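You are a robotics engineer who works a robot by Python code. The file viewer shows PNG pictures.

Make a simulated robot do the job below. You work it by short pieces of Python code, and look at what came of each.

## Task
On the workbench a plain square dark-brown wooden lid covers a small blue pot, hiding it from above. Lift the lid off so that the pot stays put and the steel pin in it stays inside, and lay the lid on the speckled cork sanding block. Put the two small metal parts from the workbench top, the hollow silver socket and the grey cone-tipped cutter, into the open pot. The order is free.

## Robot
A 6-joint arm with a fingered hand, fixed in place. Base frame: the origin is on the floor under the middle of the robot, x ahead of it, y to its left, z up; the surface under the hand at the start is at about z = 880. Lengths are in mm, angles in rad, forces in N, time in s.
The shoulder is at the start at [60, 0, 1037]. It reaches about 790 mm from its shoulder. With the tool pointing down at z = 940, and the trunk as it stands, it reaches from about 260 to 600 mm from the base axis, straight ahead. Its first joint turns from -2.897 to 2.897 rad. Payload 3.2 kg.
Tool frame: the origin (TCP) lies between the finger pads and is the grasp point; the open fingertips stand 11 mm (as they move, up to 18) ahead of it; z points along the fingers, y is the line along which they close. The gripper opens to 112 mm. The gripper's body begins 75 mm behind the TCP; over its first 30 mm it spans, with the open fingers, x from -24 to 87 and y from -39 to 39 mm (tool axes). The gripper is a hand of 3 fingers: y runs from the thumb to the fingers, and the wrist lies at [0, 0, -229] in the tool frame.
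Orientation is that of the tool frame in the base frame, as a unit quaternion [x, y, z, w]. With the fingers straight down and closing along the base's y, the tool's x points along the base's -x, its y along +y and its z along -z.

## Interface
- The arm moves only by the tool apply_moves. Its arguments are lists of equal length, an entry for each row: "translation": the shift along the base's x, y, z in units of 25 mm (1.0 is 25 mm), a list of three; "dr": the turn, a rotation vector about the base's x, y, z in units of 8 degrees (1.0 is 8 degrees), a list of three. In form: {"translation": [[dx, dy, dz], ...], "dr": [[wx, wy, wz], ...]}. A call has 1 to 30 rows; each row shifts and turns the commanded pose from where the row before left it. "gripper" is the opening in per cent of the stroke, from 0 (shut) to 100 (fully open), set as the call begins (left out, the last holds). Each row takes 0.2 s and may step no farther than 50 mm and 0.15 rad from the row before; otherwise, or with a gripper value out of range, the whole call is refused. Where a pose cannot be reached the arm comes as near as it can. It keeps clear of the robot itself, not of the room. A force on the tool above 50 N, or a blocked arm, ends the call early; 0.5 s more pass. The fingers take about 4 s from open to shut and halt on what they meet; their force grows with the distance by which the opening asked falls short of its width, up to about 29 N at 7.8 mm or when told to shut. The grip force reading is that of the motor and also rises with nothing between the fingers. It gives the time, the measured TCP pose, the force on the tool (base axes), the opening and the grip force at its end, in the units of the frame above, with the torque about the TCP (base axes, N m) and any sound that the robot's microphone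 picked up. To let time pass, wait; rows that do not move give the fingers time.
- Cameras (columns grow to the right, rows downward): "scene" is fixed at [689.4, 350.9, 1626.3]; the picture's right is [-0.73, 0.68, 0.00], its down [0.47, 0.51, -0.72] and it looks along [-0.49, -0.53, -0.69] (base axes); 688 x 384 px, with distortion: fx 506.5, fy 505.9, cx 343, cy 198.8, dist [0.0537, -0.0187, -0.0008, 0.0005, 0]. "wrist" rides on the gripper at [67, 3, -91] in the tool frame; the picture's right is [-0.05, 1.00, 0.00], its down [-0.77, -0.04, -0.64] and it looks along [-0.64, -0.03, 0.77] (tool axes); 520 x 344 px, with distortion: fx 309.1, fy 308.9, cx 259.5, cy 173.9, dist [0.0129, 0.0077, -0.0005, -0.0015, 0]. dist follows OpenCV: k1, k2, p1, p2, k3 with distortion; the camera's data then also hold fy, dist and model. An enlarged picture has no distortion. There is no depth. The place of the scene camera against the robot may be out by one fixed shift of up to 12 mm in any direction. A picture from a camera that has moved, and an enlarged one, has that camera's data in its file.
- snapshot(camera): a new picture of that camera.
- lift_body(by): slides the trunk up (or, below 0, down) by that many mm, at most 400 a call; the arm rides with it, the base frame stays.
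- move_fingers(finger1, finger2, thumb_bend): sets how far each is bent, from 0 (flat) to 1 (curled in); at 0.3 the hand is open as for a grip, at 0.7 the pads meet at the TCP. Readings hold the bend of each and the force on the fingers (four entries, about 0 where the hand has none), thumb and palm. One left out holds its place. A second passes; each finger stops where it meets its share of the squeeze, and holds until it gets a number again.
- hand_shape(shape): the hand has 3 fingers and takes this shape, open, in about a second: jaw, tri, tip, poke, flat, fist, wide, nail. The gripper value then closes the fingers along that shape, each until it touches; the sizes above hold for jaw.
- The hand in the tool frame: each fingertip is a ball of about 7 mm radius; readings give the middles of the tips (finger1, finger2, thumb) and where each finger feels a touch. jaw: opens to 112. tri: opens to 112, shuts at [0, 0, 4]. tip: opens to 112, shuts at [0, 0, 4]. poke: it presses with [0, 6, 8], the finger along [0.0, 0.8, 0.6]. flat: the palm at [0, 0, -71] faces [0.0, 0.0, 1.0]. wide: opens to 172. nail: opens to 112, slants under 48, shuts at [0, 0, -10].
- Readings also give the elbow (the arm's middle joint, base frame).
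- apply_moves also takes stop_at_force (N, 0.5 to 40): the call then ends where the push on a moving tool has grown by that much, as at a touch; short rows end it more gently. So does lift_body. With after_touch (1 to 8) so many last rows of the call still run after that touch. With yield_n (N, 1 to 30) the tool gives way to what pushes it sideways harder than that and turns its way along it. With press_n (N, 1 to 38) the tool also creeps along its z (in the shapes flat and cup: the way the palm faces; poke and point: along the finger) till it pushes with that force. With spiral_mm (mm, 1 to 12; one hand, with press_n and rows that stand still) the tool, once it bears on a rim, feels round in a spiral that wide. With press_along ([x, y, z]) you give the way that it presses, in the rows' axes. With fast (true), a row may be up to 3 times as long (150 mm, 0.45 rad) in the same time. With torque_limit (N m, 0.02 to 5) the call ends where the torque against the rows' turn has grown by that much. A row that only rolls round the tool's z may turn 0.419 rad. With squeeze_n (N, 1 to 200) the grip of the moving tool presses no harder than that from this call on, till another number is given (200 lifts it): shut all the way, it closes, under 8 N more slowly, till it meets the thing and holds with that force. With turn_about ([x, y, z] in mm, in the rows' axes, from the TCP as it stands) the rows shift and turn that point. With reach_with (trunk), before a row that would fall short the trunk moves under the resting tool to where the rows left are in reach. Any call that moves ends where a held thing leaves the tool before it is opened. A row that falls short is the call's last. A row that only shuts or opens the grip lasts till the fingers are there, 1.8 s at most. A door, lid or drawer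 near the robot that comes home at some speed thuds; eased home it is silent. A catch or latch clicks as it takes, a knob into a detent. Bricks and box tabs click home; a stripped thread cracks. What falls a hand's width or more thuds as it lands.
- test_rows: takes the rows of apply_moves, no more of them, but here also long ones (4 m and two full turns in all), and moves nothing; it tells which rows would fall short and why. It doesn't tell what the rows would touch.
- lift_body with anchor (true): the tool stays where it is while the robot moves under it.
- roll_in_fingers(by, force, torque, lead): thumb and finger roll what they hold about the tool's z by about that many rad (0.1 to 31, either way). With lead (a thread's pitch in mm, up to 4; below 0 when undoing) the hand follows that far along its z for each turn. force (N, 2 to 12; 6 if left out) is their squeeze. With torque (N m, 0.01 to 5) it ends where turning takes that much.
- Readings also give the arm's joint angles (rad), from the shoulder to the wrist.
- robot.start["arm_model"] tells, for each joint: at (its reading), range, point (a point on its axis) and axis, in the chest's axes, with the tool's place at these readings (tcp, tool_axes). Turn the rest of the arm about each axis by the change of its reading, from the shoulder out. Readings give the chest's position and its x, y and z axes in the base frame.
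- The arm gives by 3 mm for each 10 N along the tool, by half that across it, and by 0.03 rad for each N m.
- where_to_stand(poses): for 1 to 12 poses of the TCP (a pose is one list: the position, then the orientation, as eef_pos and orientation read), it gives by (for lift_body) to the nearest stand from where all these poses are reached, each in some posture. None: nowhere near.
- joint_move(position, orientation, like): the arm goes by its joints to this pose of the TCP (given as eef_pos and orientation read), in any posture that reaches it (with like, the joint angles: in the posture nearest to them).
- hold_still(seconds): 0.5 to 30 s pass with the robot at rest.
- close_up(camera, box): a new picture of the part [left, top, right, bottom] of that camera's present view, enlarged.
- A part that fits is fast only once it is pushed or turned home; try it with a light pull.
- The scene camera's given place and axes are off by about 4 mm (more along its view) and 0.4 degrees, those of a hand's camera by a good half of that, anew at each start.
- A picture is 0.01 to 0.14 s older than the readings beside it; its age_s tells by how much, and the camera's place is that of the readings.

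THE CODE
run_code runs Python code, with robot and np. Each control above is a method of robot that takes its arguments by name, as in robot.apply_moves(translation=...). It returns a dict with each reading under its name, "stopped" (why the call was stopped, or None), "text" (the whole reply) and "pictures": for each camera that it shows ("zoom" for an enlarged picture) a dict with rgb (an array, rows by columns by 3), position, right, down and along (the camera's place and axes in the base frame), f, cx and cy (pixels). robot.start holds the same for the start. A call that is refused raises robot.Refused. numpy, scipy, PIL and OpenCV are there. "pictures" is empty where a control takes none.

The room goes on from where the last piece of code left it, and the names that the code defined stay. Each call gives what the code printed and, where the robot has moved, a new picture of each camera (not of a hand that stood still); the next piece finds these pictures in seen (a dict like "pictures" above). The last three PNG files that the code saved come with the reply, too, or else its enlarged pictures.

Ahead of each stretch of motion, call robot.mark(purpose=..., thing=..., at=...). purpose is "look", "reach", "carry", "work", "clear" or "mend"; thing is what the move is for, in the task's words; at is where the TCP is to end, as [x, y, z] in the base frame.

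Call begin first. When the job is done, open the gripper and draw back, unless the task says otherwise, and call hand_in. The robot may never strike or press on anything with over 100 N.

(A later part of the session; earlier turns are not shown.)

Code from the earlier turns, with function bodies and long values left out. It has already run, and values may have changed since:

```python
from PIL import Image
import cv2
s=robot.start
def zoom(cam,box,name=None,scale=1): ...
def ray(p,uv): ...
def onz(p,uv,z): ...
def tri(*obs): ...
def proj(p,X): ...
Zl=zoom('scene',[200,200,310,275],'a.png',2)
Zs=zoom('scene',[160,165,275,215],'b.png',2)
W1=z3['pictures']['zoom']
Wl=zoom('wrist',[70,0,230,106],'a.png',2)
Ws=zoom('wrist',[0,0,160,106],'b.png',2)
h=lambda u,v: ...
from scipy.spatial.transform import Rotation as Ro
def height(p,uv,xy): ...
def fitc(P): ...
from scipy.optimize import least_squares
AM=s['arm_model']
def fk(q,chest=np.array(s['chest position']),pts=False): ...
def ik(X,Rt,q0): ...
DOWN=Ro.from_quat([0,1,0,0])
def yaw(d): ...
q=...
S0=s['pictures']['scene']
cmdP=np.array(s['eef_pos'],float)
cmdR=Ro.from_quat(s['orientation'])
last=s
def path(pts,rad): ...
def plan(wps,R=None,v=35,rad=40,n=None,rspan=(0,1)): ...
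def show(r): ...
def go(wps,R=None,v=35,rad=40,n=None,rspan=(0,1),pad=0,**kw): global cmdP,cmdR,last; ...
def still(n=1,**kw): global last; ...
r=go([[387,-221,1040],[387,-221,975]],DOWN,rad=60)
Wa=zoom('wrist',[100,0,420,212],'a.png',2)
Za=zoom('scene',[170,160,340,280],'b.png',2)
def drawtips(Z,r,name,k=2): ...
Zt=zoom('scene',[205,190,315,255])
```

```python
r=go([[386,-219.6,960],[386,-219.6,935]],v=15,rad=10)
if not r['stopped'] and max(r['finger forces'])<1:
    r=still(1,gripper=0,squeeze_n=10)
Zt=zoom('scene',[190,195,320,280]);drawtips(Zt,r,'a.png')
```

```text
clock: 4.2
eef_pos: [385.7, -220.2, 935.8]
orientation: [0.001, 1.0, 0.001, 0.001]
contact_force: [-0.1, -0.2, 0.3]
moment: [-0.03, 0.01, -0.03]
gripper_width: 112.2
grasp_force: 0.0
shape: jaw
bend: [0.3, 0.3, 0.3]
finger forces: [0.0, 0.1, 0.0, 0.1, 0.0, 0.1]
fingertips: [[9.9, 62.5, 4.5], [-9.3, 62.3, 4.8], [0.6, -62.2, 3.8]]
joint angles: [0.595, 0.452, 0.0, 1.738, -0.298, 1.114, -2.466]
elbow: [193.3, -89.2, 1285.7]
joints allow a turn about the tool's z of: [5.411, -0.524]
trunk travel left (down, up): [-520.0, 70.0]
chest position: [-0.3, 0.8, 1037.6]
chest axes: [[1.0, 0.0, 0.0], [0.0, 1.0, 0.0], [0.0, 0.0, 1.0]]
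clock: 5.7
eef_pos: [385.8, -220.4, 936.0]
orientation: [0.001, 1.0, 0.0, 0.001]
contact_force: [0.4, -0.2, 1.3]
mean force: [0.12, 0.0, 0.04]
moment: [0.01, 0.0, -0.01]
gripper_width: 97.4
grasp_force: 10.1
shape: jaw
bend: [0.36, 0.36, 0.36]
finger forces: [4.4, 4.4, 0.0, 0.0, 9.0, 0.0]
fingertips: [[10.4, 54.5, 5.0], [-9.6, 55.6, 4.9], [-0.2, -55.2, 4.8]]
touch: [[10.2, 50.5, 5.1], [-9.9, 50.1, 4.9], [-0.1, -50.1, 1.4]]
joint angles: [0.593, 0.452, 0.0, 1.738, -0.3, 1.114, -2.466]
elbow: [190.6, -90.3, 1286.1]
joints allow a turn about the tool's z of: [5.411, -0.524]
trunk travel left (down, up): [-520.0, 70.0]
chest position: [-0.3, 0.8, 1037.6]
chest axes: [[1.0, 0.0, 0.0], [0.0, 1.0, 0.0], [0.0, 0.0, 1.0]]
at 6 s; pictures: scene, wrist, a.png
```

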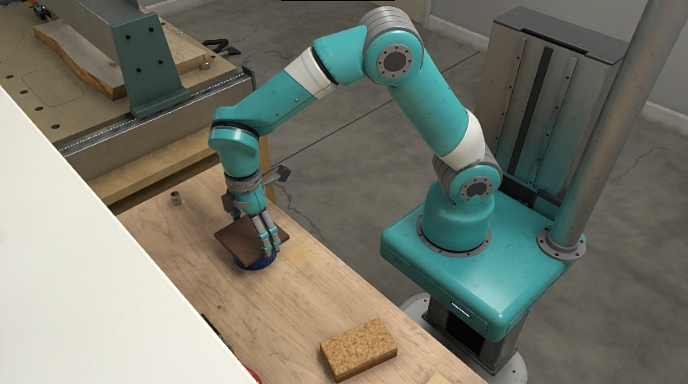

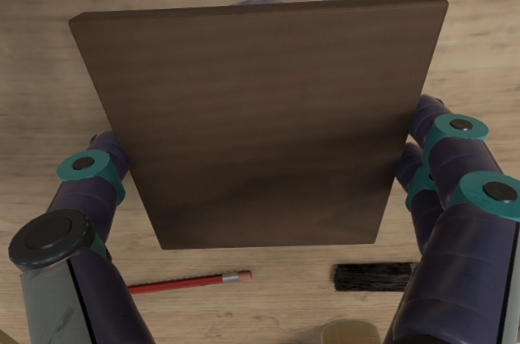

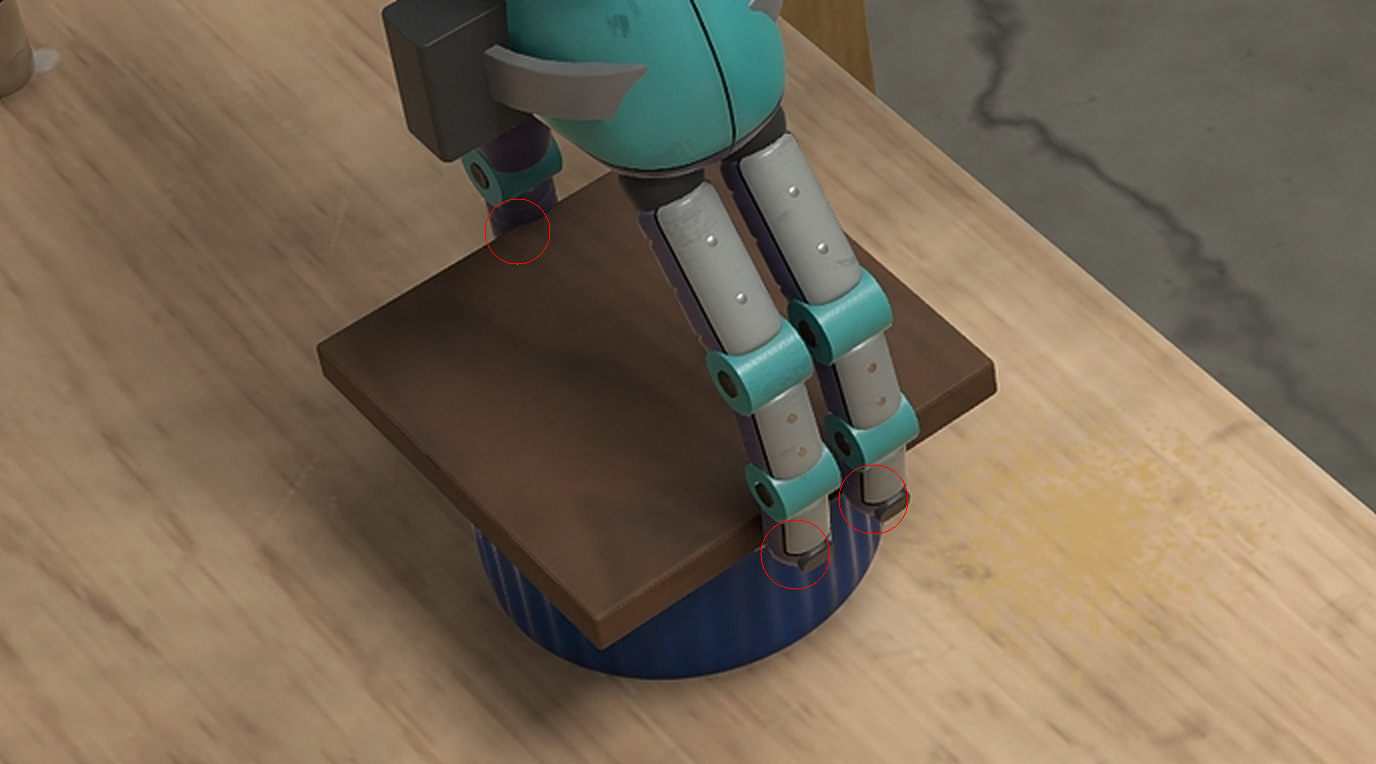

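```python
robot.mark(purpose='carry',thing='dark-brown wooden lid',at=[388,64,920])
r=go([[386,-219.6,995],[388,64,995],[388,64,932]],v=30,rad=35)
Zt=zoom('scene',[280,270,440,384]);drawtips(Zt,r,'a.png')
Zp=zoom('scene',[200,210,315,275],'b.png',2)
```

```text
clock: 10.0
eef_pos: [389.3, 63.0, 932.2]
orientation: [0.001, 1.0, 0.001, 0.001]
contact_force: [-0.1, 0.0, 0.3]
moment: [0.0, 0.0, 0.03]
gripper_width: 97.1
grasp_force: 10.2
shape: jaw
bend: [0.36, 0.36, 0.36]
finger forces: [4.5, 4.6, 0.1, 0.0, 9.1, 0.1]
fingertips: [[9.9, 54.2, 4.6], [-10.3, 54.1, 4.4], [-0.2, -55.2, 4.8]]
touch: [[10.2, 50.3, 4.6], [-9.8, 49.6, 5.0], [-0.2, -50.6, 2.3]]
joint angles: [-0.19, 0.291, 0.0, 2.012, -0.258, 0.974, -1.639]
elbow: [176.0, 19.6, 1311.6]
joints allow a turn about the tool's z of: [4.538, -1.222]
trunk travel left (down, up): [-520.0, 70.0]
chest position: [-0.3, 0.8, 1037.6]
chest axes: [[1.0, 0.0, 0.0], [0.0, 1.0, 0.0], [0.0, 0.0, 1.0]]
at 10 s; pictures: scene, wrist, a.png, b.png
```

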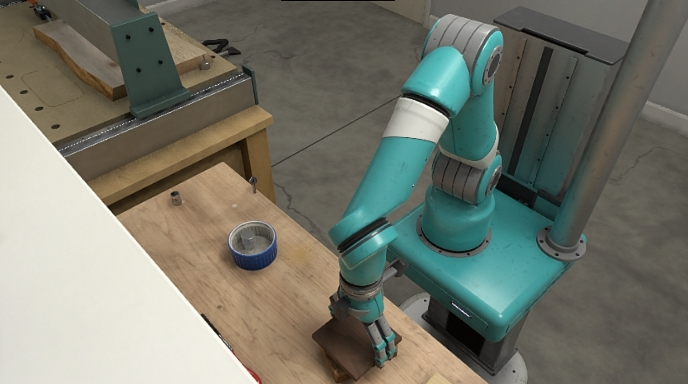

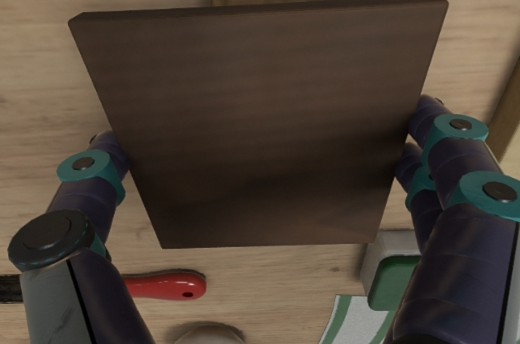

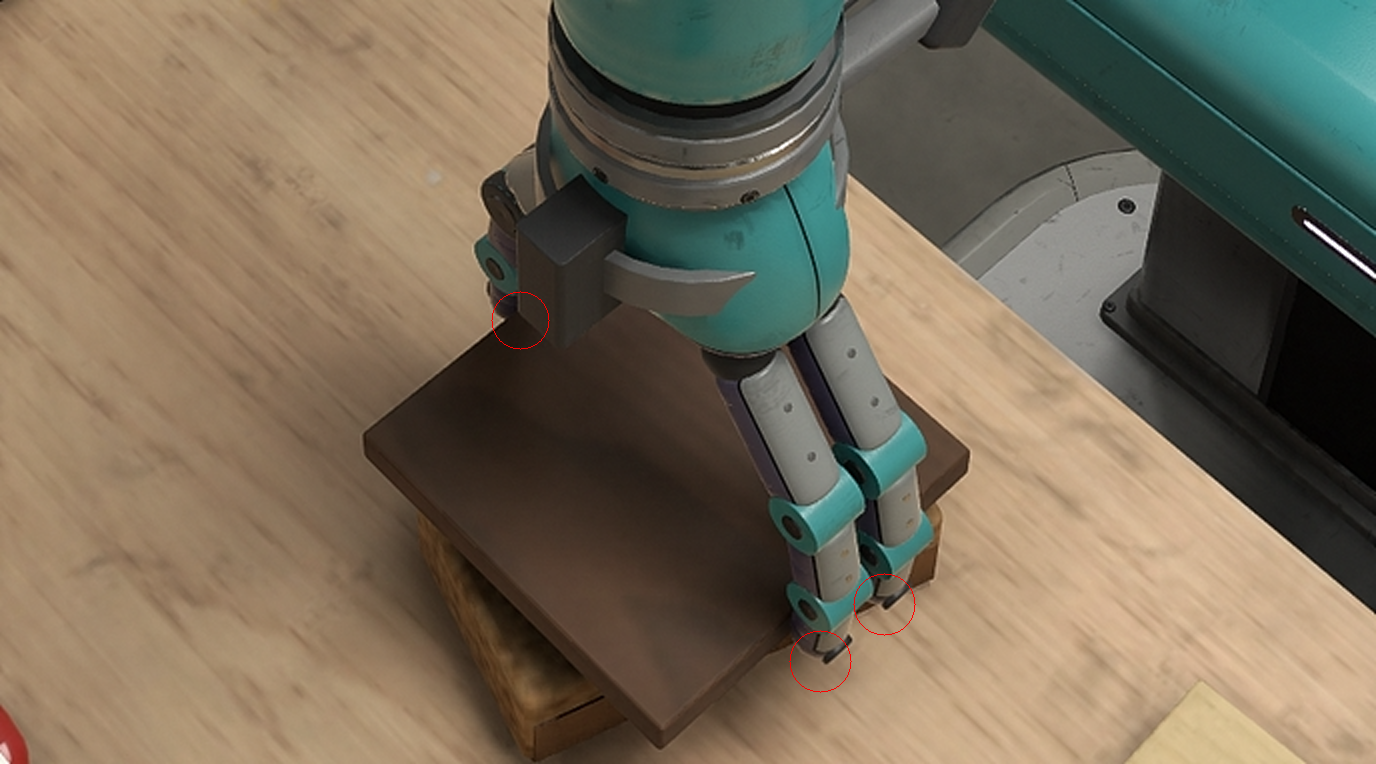

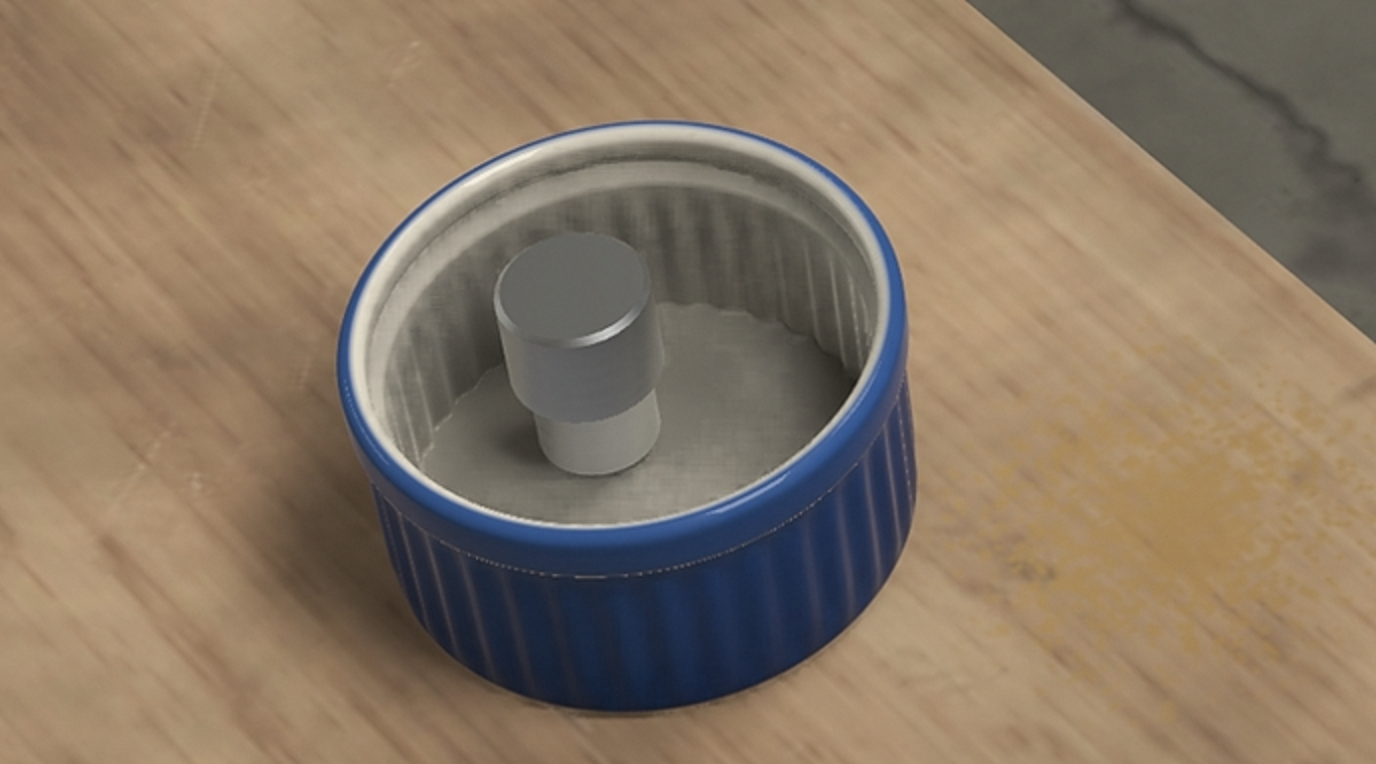

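```python
r=robot.apply_moves(translation=[[0,0,-d/25] for d in (4,3,2,1.5,1.5,1.5,1.5,1.5,1.5)],dr=[[0,0,0]]*9,stop_at_force=2);show(r);print(r['stopped'])
rim=[(660,128),(760,142),(850,205),(890,300),(860,390),(780,468),(690,512),(580,528),(470,508),(390,450),(352,360),(385,260),(470,180),(560,141)]
for z in (925,927): print('rim',fitc(np.array([onz(Zp,h(*a),z)[:2] for a in rim])))
fl=[(425,460),(440,420),(470,385),(500,364),(680,304),(740,311),(800,334),(850,368)]
for z in (883,885,887,890): print('floor',z,fitc(np.array([onz(Zp,h(*a),z)[:2] for a in fl])))
pb=[(540,445),(560,467),(595,475),(630,467),(652,448),(660,425)]
pt=[(494,297),(510,262),(545,239),(585,232),(625,245),(649,280),(640,313),(605,340),(560,346),(520,333)]
for z in (884,887): print('pinbase',z,fitc(np.array([onz(Zp,h(*a),z)[:2] for a in pb])))
for z in (914,917,920): print('pintop',z,fitc(np.array([onz(Zp,h(*a),z)[:2] for a in pt])))
Zt=zoom('scene',[280,270,440,384],'a.png',2)
```

```text
clock: 12.0
eef_pos: [387.1, 63.9, 919.0]
orientation: [0.001, 1.0, 0.001, 0.001]
contact_force: [0.1, 0.8, 1.1]
moment: [0.01, -0.01, 0.01]
gripper_width: 97.1
grasp_force: 10.1
shape: jaw
bend: [0.36, 0.36, 0.36]
finger forces: [4.6, 4.5, 0.0, 0.1, 9.0, 0.0]
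fingertips: [[9.9, 54.2, 4.6], [-10.3, 54.1, 4.4], [-0.2, -55.2, 4.8]]
touch: [[10.4, 49.8, 5.4], [-10.2, 50.0, 5.0], [-0.4, -50.4, 1.5]]
joint angles: [-0.194, 0.316, 0.0, 2.033, -0.243, 0.922, -1.62]
elbow: [183.6, 23.5, 1306.3]
joints allow a turn about the tool's z of: [4.538, -1.396]
trunk travel left (down, up): [-520.0, 70.0]
chest position: [-0.4, 0.9, 1037.5]
chest axes: [[1.0, 0.0, 0.0001], [0.0, 1.0, -0.0001], [-0.0001, 0.0001, 1.0]]
stopped in row 8: the force on the tool changed by as much as was asked; the commanded pose now lies on the row's line, as far along as the tool got
stopped in row 8: the force on the tool changed by as much as was asked; the commanded pose now lies on the row's line, as far along as the tool got
rim (array([ 385.7, -225.5]), np.float64(42.044648463096046))
rim (array([ 386.6, -223.9]), np.float64(41.92474357656295))
floor 883 (array([ 384.1, -228.4]), np.float64(38.141721243441744))
floor 885 (array([ 384.9, -226.9]), np.float64(38.03909317606083))
floor 887 (array([ 385.7, -225.3]), np.float64(37.93646510867499))
floor 890 (array([ 386.9, -223. ]), np.float64(37.782523007596765))
pinbase 884 (array([ 384.5, -242. ]), np.float64(9.8614787017665))
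pinbase 887 (array([ 385.7, -239.6]), np.float64(9.82162360801277))
pintop 914 (array([ 382.7, -245.6]), np.float64(12.385612338840891))
pintop 917 (array([ 384. , -243.1]), np.float64(12.333447749457953))
pintop 920 (array([ 385.3, -240.6]), np.float64(12.281283160073482))
at 12 s; pictures: scene, wrist, a.png
```

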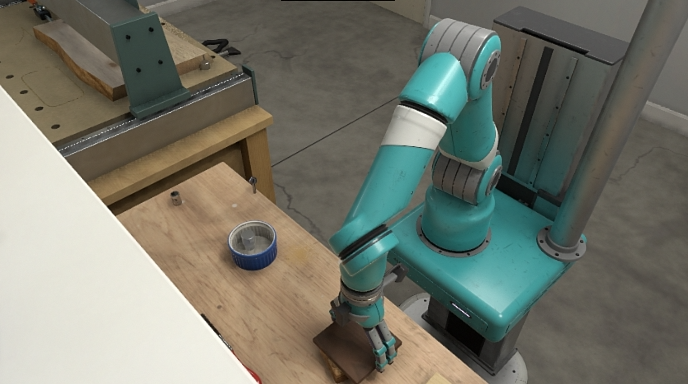

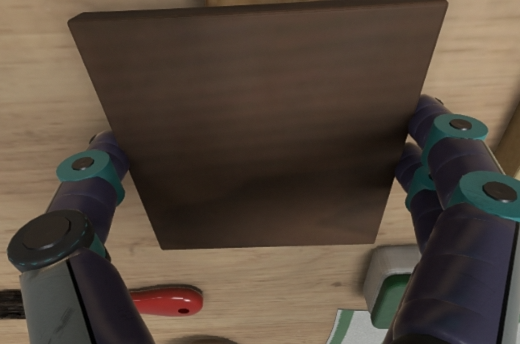

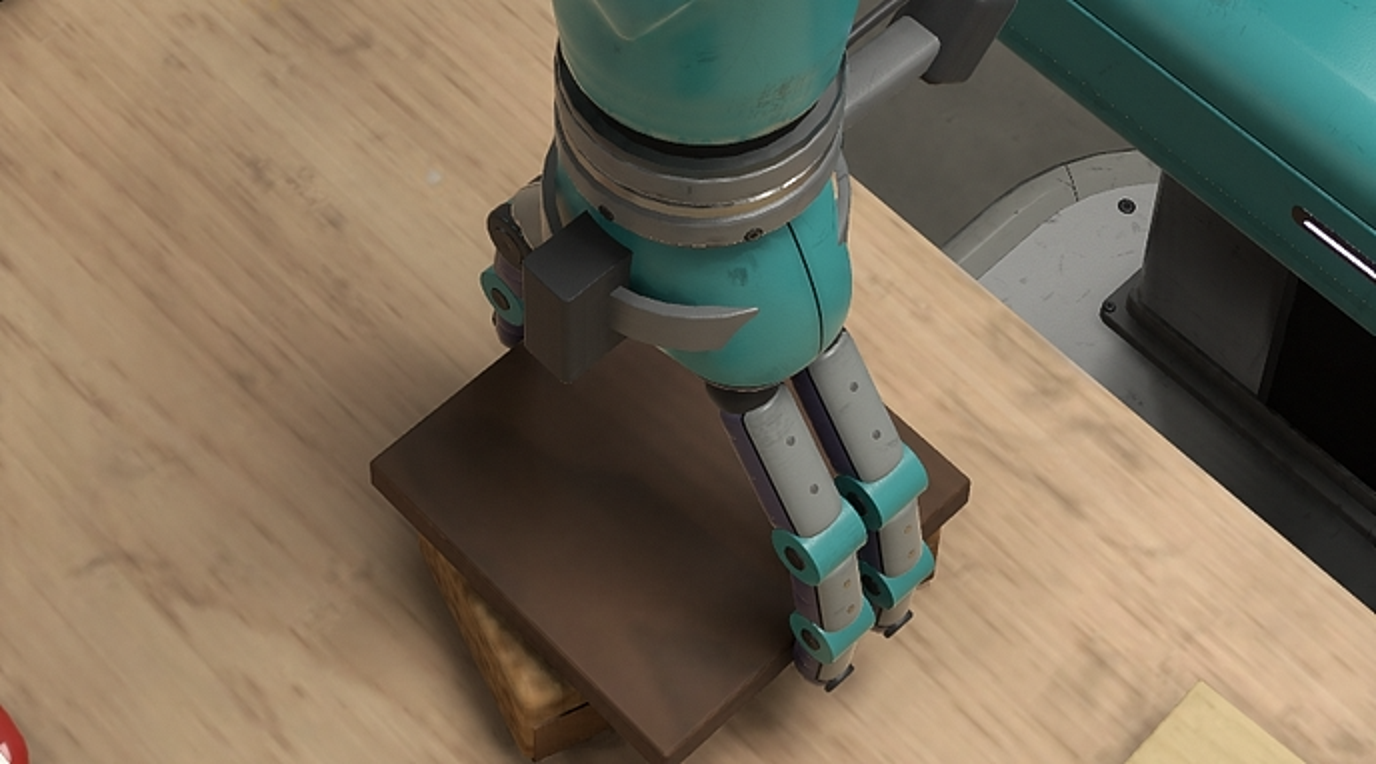

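```python
cmdP=np.array([388,64,919.0]);cmdR=DOWN
def ori(yw,lean): return Ro.from_euler('z',yw,degrees=True)*Ro.from_euler('y',-lean,degrees=True)*DOWN
print(ori(-51,15).apply([0,0,1])*100)
with np.printoptions(precision=2):
  for ln in (10,13,16,20):
    for X in ([424,-447,903],[416,-437,950],[420,-440,975]):
        q,c_=ik(np.array(X),ori(-51,ln),np.array([.9,.8,0,1.2,-.3,1.1,-2]));print(ln,X,q,round(c_,2))
# neighbouring table edge, possible places
for z in (880,920,960,1000): print(z,onz(S0,(272,117),z),onz(S0,(100,197),z))
X,R,T,D=plan([[388,64,1000],[400,-405,1000],[413,-433,955]],ori(-51,15),v=40,rad=45,rspan=(.12,.9))
print(len(T));print(robot.test_rows(translation=T,dr=D)['text'])
```

```text
[ 16.3 -20.1 -96.6]
10 [424, -447, 903] [ 0.89  1.06 -0.    0.72 -0.4   1.4  -1.97] 0.0
10 [416, -437, 950] [ 0.89  0.96 -0.    0.76 -0.43  1.48 -2.  ] 0.0
10 [420, -440, 975] [ 0.89  1.01  0.    0.56 -0.51  1.67 -2.07] 0.0
13 [424, -447, 903] [ 0.89  0.99 -0.    0.88 -0.34  1.23 -1.91] 0.0
13 [416, -437, 950] [ 0.89  0.89 -0.    0.91 -0.37  1.32 -1.94] 0.0
13 [420, -440, 975] [ 0.88  0.91  0.    0.77 -0.42  1.47 -1.99] 0.0
16 [424, -447, 903] [ 0.89  0.94  0.    1.   -0.29  1.08 -1.86] 0.0
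16 [416, -437, 950] [ 0.89  0.83 -0.    1.03 -0.32  1.18 -1.89] 0.0
16 [420, -440, 975] [ 0.88  0.84 -0.    0.91 -0.37  1.31 -1.93] 0.0
20 [424, -447, 903] [ 0.89  0.88  0.    1.14 -0.24  0.9  -1.8 ] 0.0
20 [416, -437, 950] [ 0.89  0.77  0.    1.17 -0.27  1.   -1.83] 0.0
20 [420, -440, 975] [ 0.88  0.77 -0.    1.07 -0.31  1.12 -1.87] 0.0
880 [  87.6 -566.7  880. ] [ 533.8 -574.4  880. ]
920 [ 119.9 -517.5  920. ] [ 542.1 -524.8  920. ]
960 [ 152.1 -468.4  960. ] [ 550.5 -475.2  960. ]
1000 [ 184.4 -419.2 1000. ] [ 558.8 -425.6 1000. ]
22
every row is in reach
fingertips at the last pose, as now bent (base frame): [[450.0, -392.0, 948.0], [462.0, -407.0, 953.0], [371.0, -468.0, 952.0]]
at 12 s; pictures: scene, wrist
```

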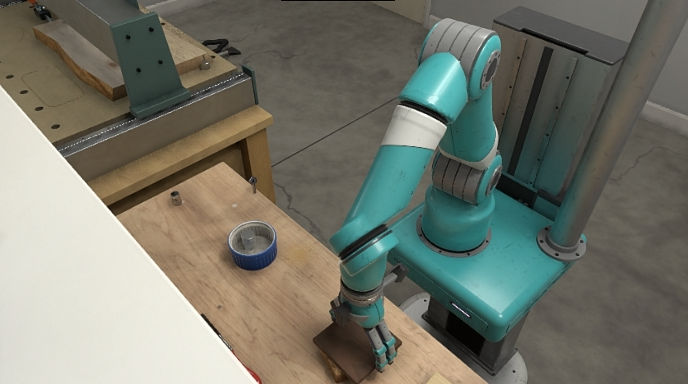

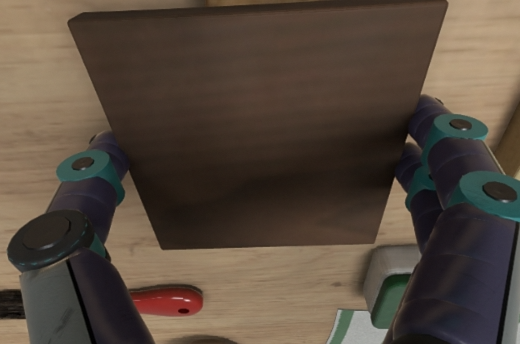

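```python
robot.mark(purpose='clear',thing='dark-brown wooden lid',at=[388,64,919])
r=still(1,gripper=100)
assert r['gripper_width']>108
robot.mark(purpose='reach',thing='hollow silver socket',at=[424,-447,903])
r=go([[388,64,1000],[405,-400,1000],[417,-438,950]],ori(-51,12),v=42,rad=45,rspan=(.12,.88))
Wb=zoom('wrist',[160,20,360,152],'a.png',2)
Zb=zoom('scene',[120,130,280,230]);drawtips(Zb,r,'b.png')
Zt=zoom('scene',[280,290,440,384],'c.png',1.5)
```

```text
clock: 13.2
eef_pos: [387.2, 63.9, 918.9]
orientation: [0.001, 1.0, 0.001, 0.001]
contact_force: [-0.4, -0.1, 0.2]
mean force: [-0.05, 0.07, 0.23]
moment: [0.0, 0.01, 0.01]
gripper_width: 111.9
grasp_force: 0.0
shape: jaw
bend: [0.3, 0.3, 0.3]
finger forces: [0.0, 0.0, 0.0, 0.0, 0.0, 0.0]
fingertips: [[10.4, 63.6, 5.6], [-9.9, 63.3, 5.7], [-0.1, -64.4, 4.3]]
joint angles: [-0.194, 0.316, 0.0, 2.033, -0.243, 0.92, -1.62]
elbow: [183.6, 23.5, 1306.3]
joints allow a turn about the tool's z of: [4.538, -1.396]
trunk travel left (down, up): [-520.0, 70.0]
chest position: [-0.3, 0.9, 1037.6]
chest axes: [[1.0, 0.0, 0.0], [0.0, 1.0, -0.0001], [0.0, 0.0001, 1.0]]
clock: 17.8
eef_pos: [417.6, -437.6, 950.5]
orientation: [0.428, 0.898, -0.044, 0.094]
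contact_force: [0.1, -0.2, 0.4]
moment: [-0.01, 0.02, 0.03]
gripper_width: 111.9
grasp_force: 0.2
shape: jaw
bend: [0.3, 0.3, 0.3]
finger forces: [0.0, 0.0, 0.0, 0.0, 0.1, 0.0]
fingertips: [[10.4, 63.6, 5.6], [-9.9, 63.3, 5.7], [-0.1, -64.4, 4.3]]
joint angles: [0.885, 0.909, 0.0, 0.857, -0.391, 1.379, -1.958]
elbow: [220.4, -197.7, 1191.9]
joints allow a turn about the tool's z of: [4.887, -1.047]
trunk travel left (down, up): [-520.0, 70.0]
chest position: [-0.3, 0.6, 1037.6]
chest axes: [[1.0, 0.0, -0.0001], [0.0, 1.0, 0.0002], [0.0001, -0.0002, 1.0]]
at 18 s; pictures: scene, wrist, a.png, b.png, c.png
```

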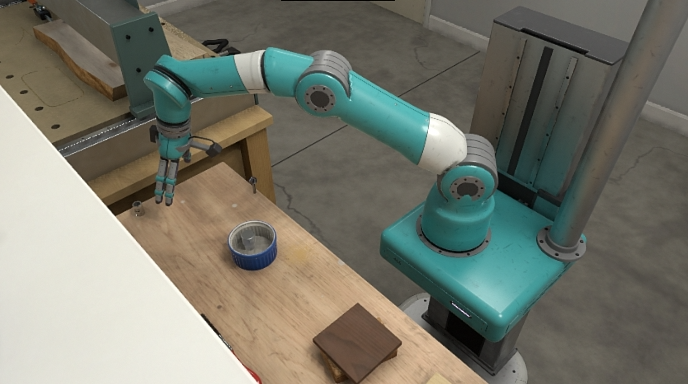

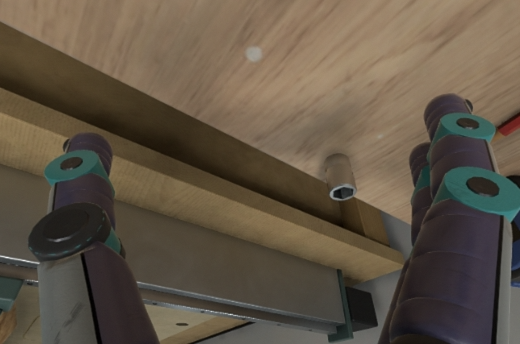

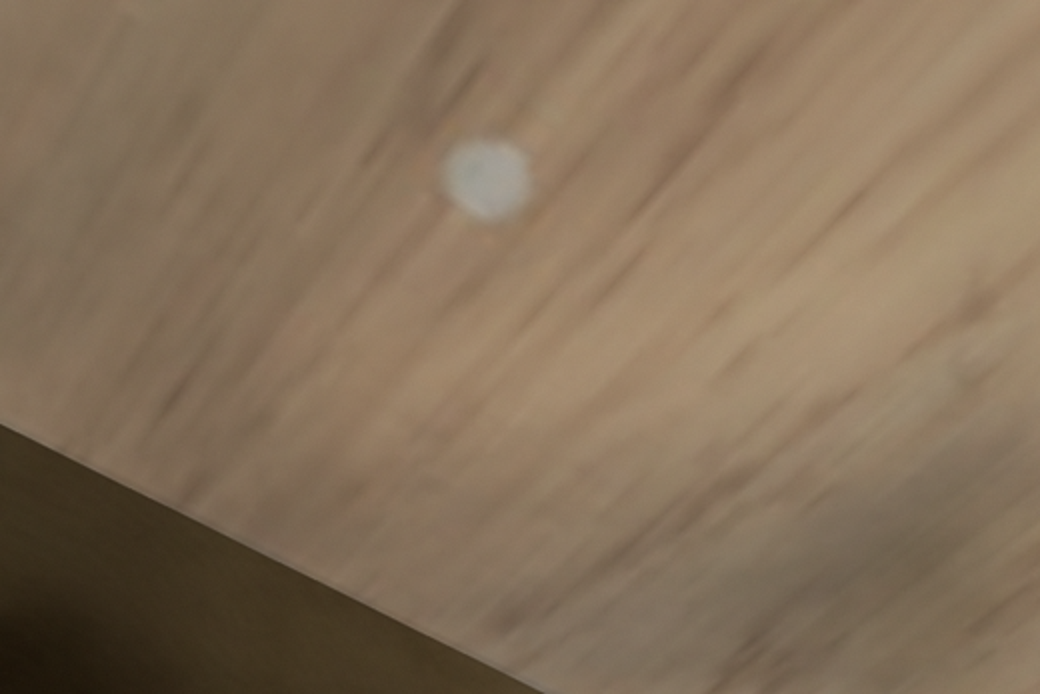

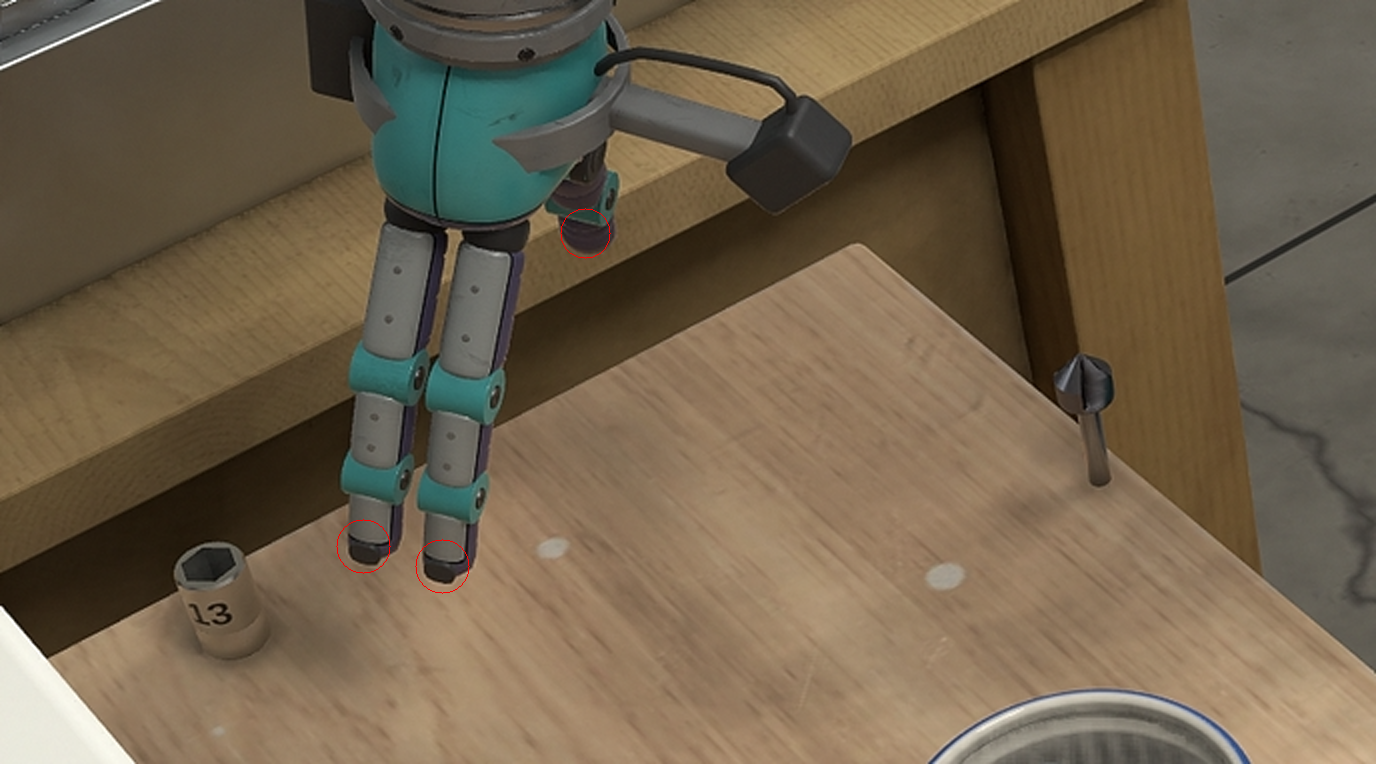

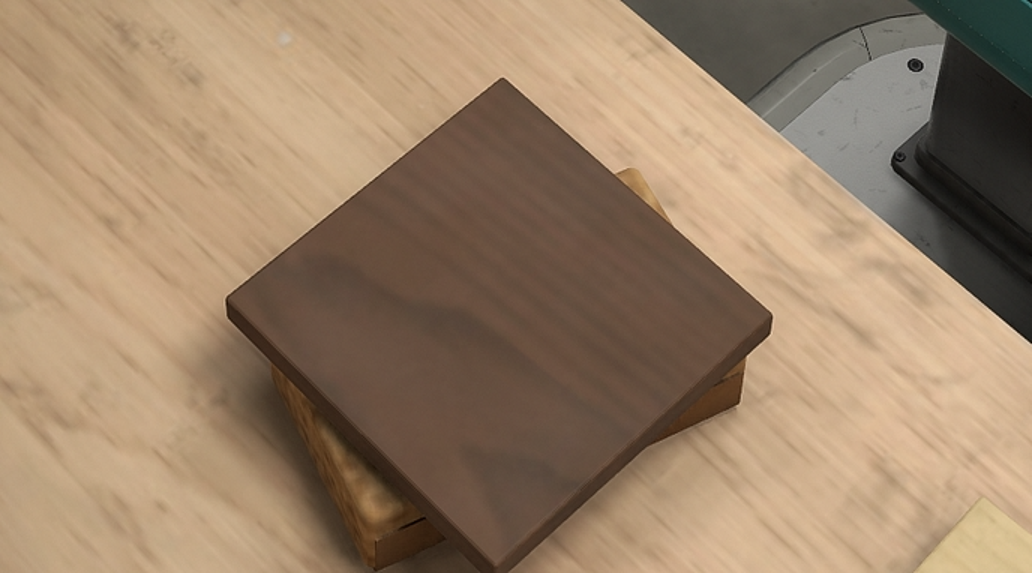

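```python
Wb2=zoom('wrist',[290,140,400,213],'a.png',2)
Zb2=zoom('scene',[95,175,210,239],'b.png',2)
print('dot',tri((Wb,h(488,179)),(Zb,h(552,548))),onz(Wb,h(488,179),880),onz(Zb,h(552,548),880))
print(onz(Zb,h(236,632),880))
```

```text
dot (array([ 415.3, -437.7,  884.5]), [1.9, 1.9]) [ 415.4 -438.1  880. ] [ 414.3 -444.7  880. ]
[ 493.9 -473.8  880. ]
at 18 s; pictures: a.png, b.png
```

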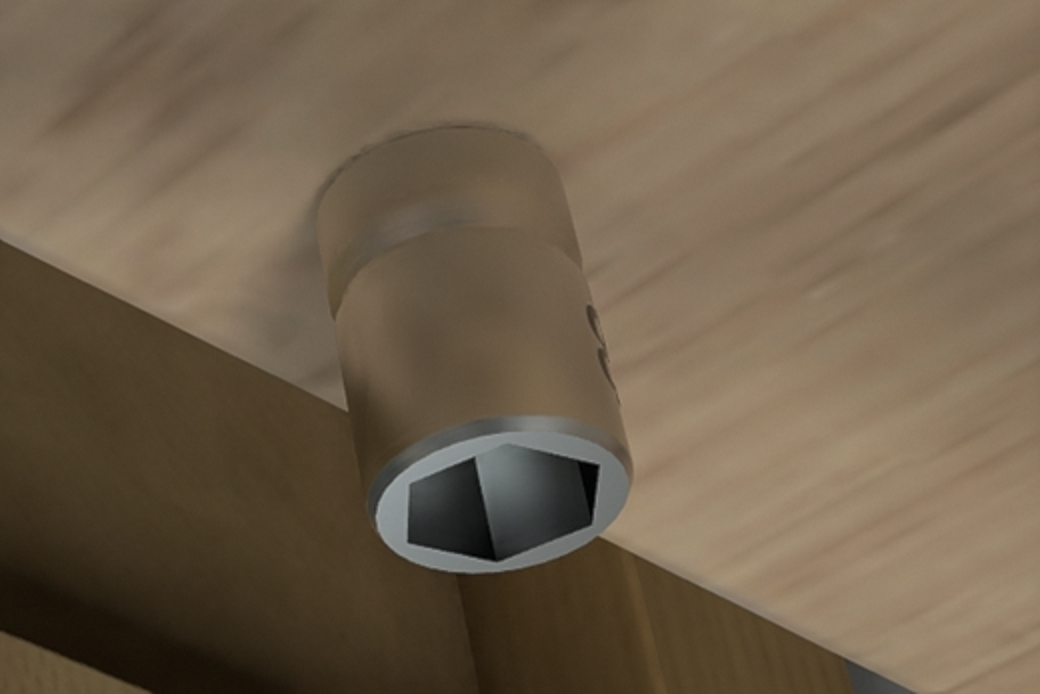

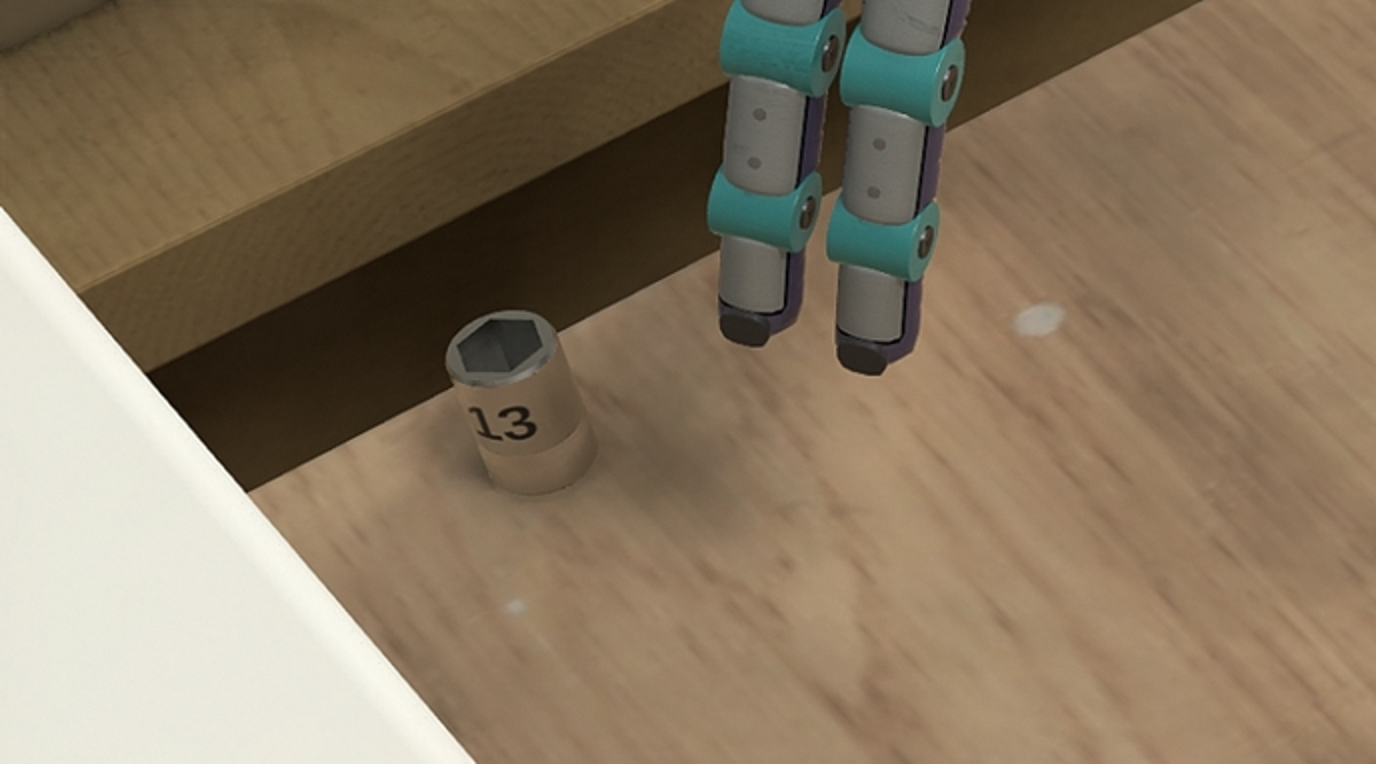

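```python
print('top',tri((Wb2,h(502,502)),(Zb2,h(501,346))))
base=[(318,205),(335,175),(370,148),(420,130),(465,126),(510,133),(545,150)]
for zt in (879,881,883):
    cc,rr=fitc(np.array([onz(Wb2,h(*a),zt)[:2] for a in base]));print(zt,cc,rr,height(Wb2,h(502,502),cc))
hexv=[(409,484),(506,443),(600,464),(592,524),(498,562),(407,542)]
for zt in (904,906,908,910):
    H=np.array([onz(Wb2,h(*a),zt) for a in hexv]);print(zt,H.mean(0),np.linalg.norm(H-H.mean(0),axis=1).mean()*np.sqrt(3))
Wn=seen['wrist'];Sn=seen['scene']
# lines seen in both cameras
def plane(p,a,b):
    o,d1=ray(p,a);_,d2=ray(p,b);n=np.cross(d1,d2);return n,n@o
def line(p1,a1,b1,p2,a2,b2,xs=(400,500)):
    n1,k1=plane(p1,a1,b1);n2,k2=plane(p2,a2,b2)
    return [np.linalg.solve(np.array([n1,n2,[1,0,0]]),[k1,k2,x]) for x in xs]
print('bench edge',line(Wn,(0,20),(410,223),Zb,h(50,657),h(850,244)))
print('cnc table lower edge',line(Wn,(0,88),(400,251),Zb,h(15,620),h(1140,2)))
print('cnc table top edge',line(Wn,(0,110),(400,263),Zb,h(0,500),h(950,0)))
print('rail foot',line(Wn,(0,165),(337,270),Zb,h(0,325),h(370,157)))
with np.printoptions(precision=2):
  for ln in (20,23,26,30):
    for X in ([494,-468,903],[480,-453,940],[490,-464,940]):
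        q,c_=ik(np.array(X),ori(-47,ln),np.array([.9,.8,0,1.2,-.3,1.1,-2]));print(ln,X,q,round(c_,2))
```

```text
top (array([ 497.5, -460.4,  918.5]), [1.1, 1.1])
879 [ 513.4 -472.1] 9.330961724819563 [ 513.4 -472.1  906.6]
881 [ 511.4 -470.7] 9.203402439450532 [ 511.4 -470.7  908.2]
883 [ 509.3 -469.3] 9.07584315408406 [ 509.3 -469.3  909.8]
904 [ 516.8 -474.5  904. ] 13.28590014129759
906 [ 514.3 -472.8  906. ] 13.066841606404004
908 [ 511.8 -471.   908. ] 12.847783071510367
910 [ 509.3 -469.3  910. ] 12.62872453661675
bench edge [array([ 400. , -472. ,  904.6]), array([ 500. , -472.3,  903.7])]
cnc table lower edge [array([  400. , 44003.1, 39485. ]), array([  500. , 67294.3, 59672.2])]
cnc table top edge [array([ 400. , -928. ,  588.9]), array([ 500. , -824.2,  669.8])]
rail foot [array([ 400. , -728.2,  812.2]), array([ 500. , -735.2,  807.9])]
20 [494, -468, 903] [ 0.82  1.32 -0.    0.24 -0.42  1.45 -1.99] 9.57
20 [480, -453, 940] [ 0.82  1.08  0.    0.59 -0.37  1.33 -1.95] 0.0
20 [490, -464, 940] [ 0.82  1.25 -0.    0.24 -0.45  1.53 -2.02] 12.8
23 [494, -468, 903] [ 0.82  1.18  0.    0.54 -0.33  1.2  -1.9 ] 0.0
23 [480, -453, 940] [ 0.82  0.99 -0.    0.78 -0.31  1.13 -1.88] 0.0
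23 [490, -464, 940] [ 0.82  1.12 -0.    0.52 -0.36  1.29 -1.94] 0.0
26 [494, -468, 903] [ 0.82  1.09  0.    0.75 -0.26  0.99 -1.84] 0.0
26 [480, -453, 940] [ 0.82  0.93 -0.    0.92 -0.26  0.97 -1.83] 0.0
26 [490, -464, 940] [ 0.82  1.02  0.    0.74 -0.29  1.08 -1.87] 0.0
30 [494, -468, 903] [ 0.82  1.01  0.    0.93 -0.2   0.78 -1.78] 0.0
30 [480, -453, 940] [ 0.82  0.87 -0.    1.07 -0.2   0.78 -1.78] 0.0
30 [490, -464, 940] [ 0.82  0.94  0.    0.93 -0.22  0.87 -1.8 ] 0.0
at 18 s; pictures: none, as the robot has not moved
```

```python
for p in (Wn,Wb,Wb2,Zb,Zb2):
    with np.printoptions(precision=4): print({a:b for a,b in p.items() if a!='rgb'},p['rgb'].shape)
print('edge w',onz(Wn,(0,20),880),onz(Wn,(410,223),880),onz(Wb2,h(0,238),880),onz(Wb2,h(912,693),880))
print('edge s',onz(Zb,h(50,657),880),onz(Zb,h(850,244),880),onz(Zb2,h(248,493),880),onz(Zb2,h(1200,0),880))
print('top',onz(Wn,(342,192),906),onz(Wb2,h(502,502),906),onz(Zb2,h(501,346),906),onz(Zb,h(210,565),906),onz(Sn,(137,205),906))
print('smalldot',onz(Wn,(379,136),880),onz(Zb2,h(514,606),880))
print('dot',onz(Wn,(254,54),880),onz(Zb2,h(1039,319),880),onz(Ws,h(50,487),880))
print('dot2',onz(Zb,h(945,576),880),onz(Ws,h(270,85),880))
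```

```text
{'position': array([ 366.1, -369.1, 1025.3]), 'right': array([0.8045, 0.5938, 0.0104]), 'down': array([ 0.3633, -0.506 ,  0.7823]), 'along': array([ 0.4699, -0.6256, -0.6229]), 'f': 309.1, 'cx': 259.5, 'cy': 173.9, 'fy': 308.9, 'dist': array([ 0.0129,  0.0077, -0.0005, -0.0015,  0.    ]), 'model': 'radial', 'age_s': 0.024} (344, 520, 3)
{'position': array([ 366.1, -369.1, 1025.3]), 'right': array([0.8045, 0.5938, 0.0104]), 'down': array([ 0.3633, -0.506 ,  0.7823]), 'along': array([ 0.4699, -0.6256, -0.6229]), 'f': 805.0, 'cx': 258.2, 'cy': 401.4, 'age_s': 0.024} (347, 520, 3)
{'position': array([ 366.1, -369.1, 1025.3]), 'right': array([0.8045, 0.5938, 0.0104]), 'down': array([ 0.3633, -0.506 ,  0.7823]), 'along': array([ 0.4699, -0.6256, -0.6229]), 'f': 1462.8, 'cx': -144.6, 'cy': 160.9, 'age_s': 0.024} (347, 520, 3)
{'position': array([ 689.4,  350.9, 1626.3]), 'right': array([-0.734 ,  0.6791,  0.    ]), 'down': array([ 0.4696,  0.5076, -0.7224]), 'along': array([-0.4906, -0.5302, -0.6915]), 'f': 1935.9, 'cx': 886.4, 'cy': 262.8, 'age_s': 0.077} (382, 688, 3)
{'position': array([ 689.4,  350.9, 1626.3]), 'right': array([-0.734 ,  0.6791,  0.    ]), 'down': array([ 0.4696,  0.5076, -0.7224]), 'along': array([-0.4906, -0.5302, -0.6915]), 'f': 3032.1, 'cx': 1475.0, 'cy': 142.0, 'age_s': 0.077} (382, 688, 3)
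edge w [ 313.4 -493.4  880. ] [ 636.5 -491.9  880. ] [ 487.6 -493.7  880. ] [ 602.7 -493.8  880. ]
edge s [ 535.1 -499.   880. ] [ 280.8 -500.8  880. ] [ 535.9 -498.6  880. ] [ 348.1 -500.3  880. ]
top [ 512.8 -472.3  906. ] [ 514.1 -472.6  906. ] [ 494.2 -473.   906. ] [ 494. -473.  906.] [ 495.5 -469.9  906. ]
smalldot [ 515.8 -437.1  880. ] [ 514.7 -442.8  880. ]
dot [ 415.6 -438.2  880. ] [ 414.1 -444.5  880. ] [ 413.3 -443.2  880. ]
dot2 [ 340.6 -361.5  880. ] [ 339.8 -358.6  880. ]
at 18 s; pictures: none, as the robot has not moved
```

```python
r=robot.hold_still(seconds=0.5);show(r)
Wn=robot.snapshot(camera='wrist')['pictures']['wrist'];Sn=robot.snapshot(camera='scene')['pictures']['scene']
Wb2=zoom('wrist',[290,140,400,213],'a.png',2)
Zb2=zoom('scene',[95,175,210,239],'b.png',2)
```

```text
clock: 18.4
eef_pos: [417.6, -437.3, 950.9]
orientation: [0.428, 0.898, -0.044, 0.095]
contact_force: [-0.4, 0.1, -0.8]
mean force: [-0.03, -0.03, 0.22]
moment: [0.0, 0.02, -0.02]
gripper_width: 111.9
grasp_force: 0.1
shape: jaw
bend: [0.3, 0.3, 0.3]
finger forces: [0.1, 0.1, 0.2, 0.0, 0.0, 0.1]
fingertips: [[10.4, 63.6, 5.6], [-9.9, 63.3, 5.7], [-0.1, -64.4, 4.3]]
joint angles: [0.885, 0.908, 0.0, 0.86, -0.391, 1.375, -1.957]
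elbow: [220.4, -197.7, 1191.9]
trunk travel left (down, up): [-520.0, 70.0]
chest position: [-0.3, 0.7, 1037.6]
chest axes: [[1.0, 0.0, 0.0], [0.0, 1.0, 0.0], [0.0, 0.0, 1.0]]
at 18 s; pictures: scene, wrist, a.png, b.png
```

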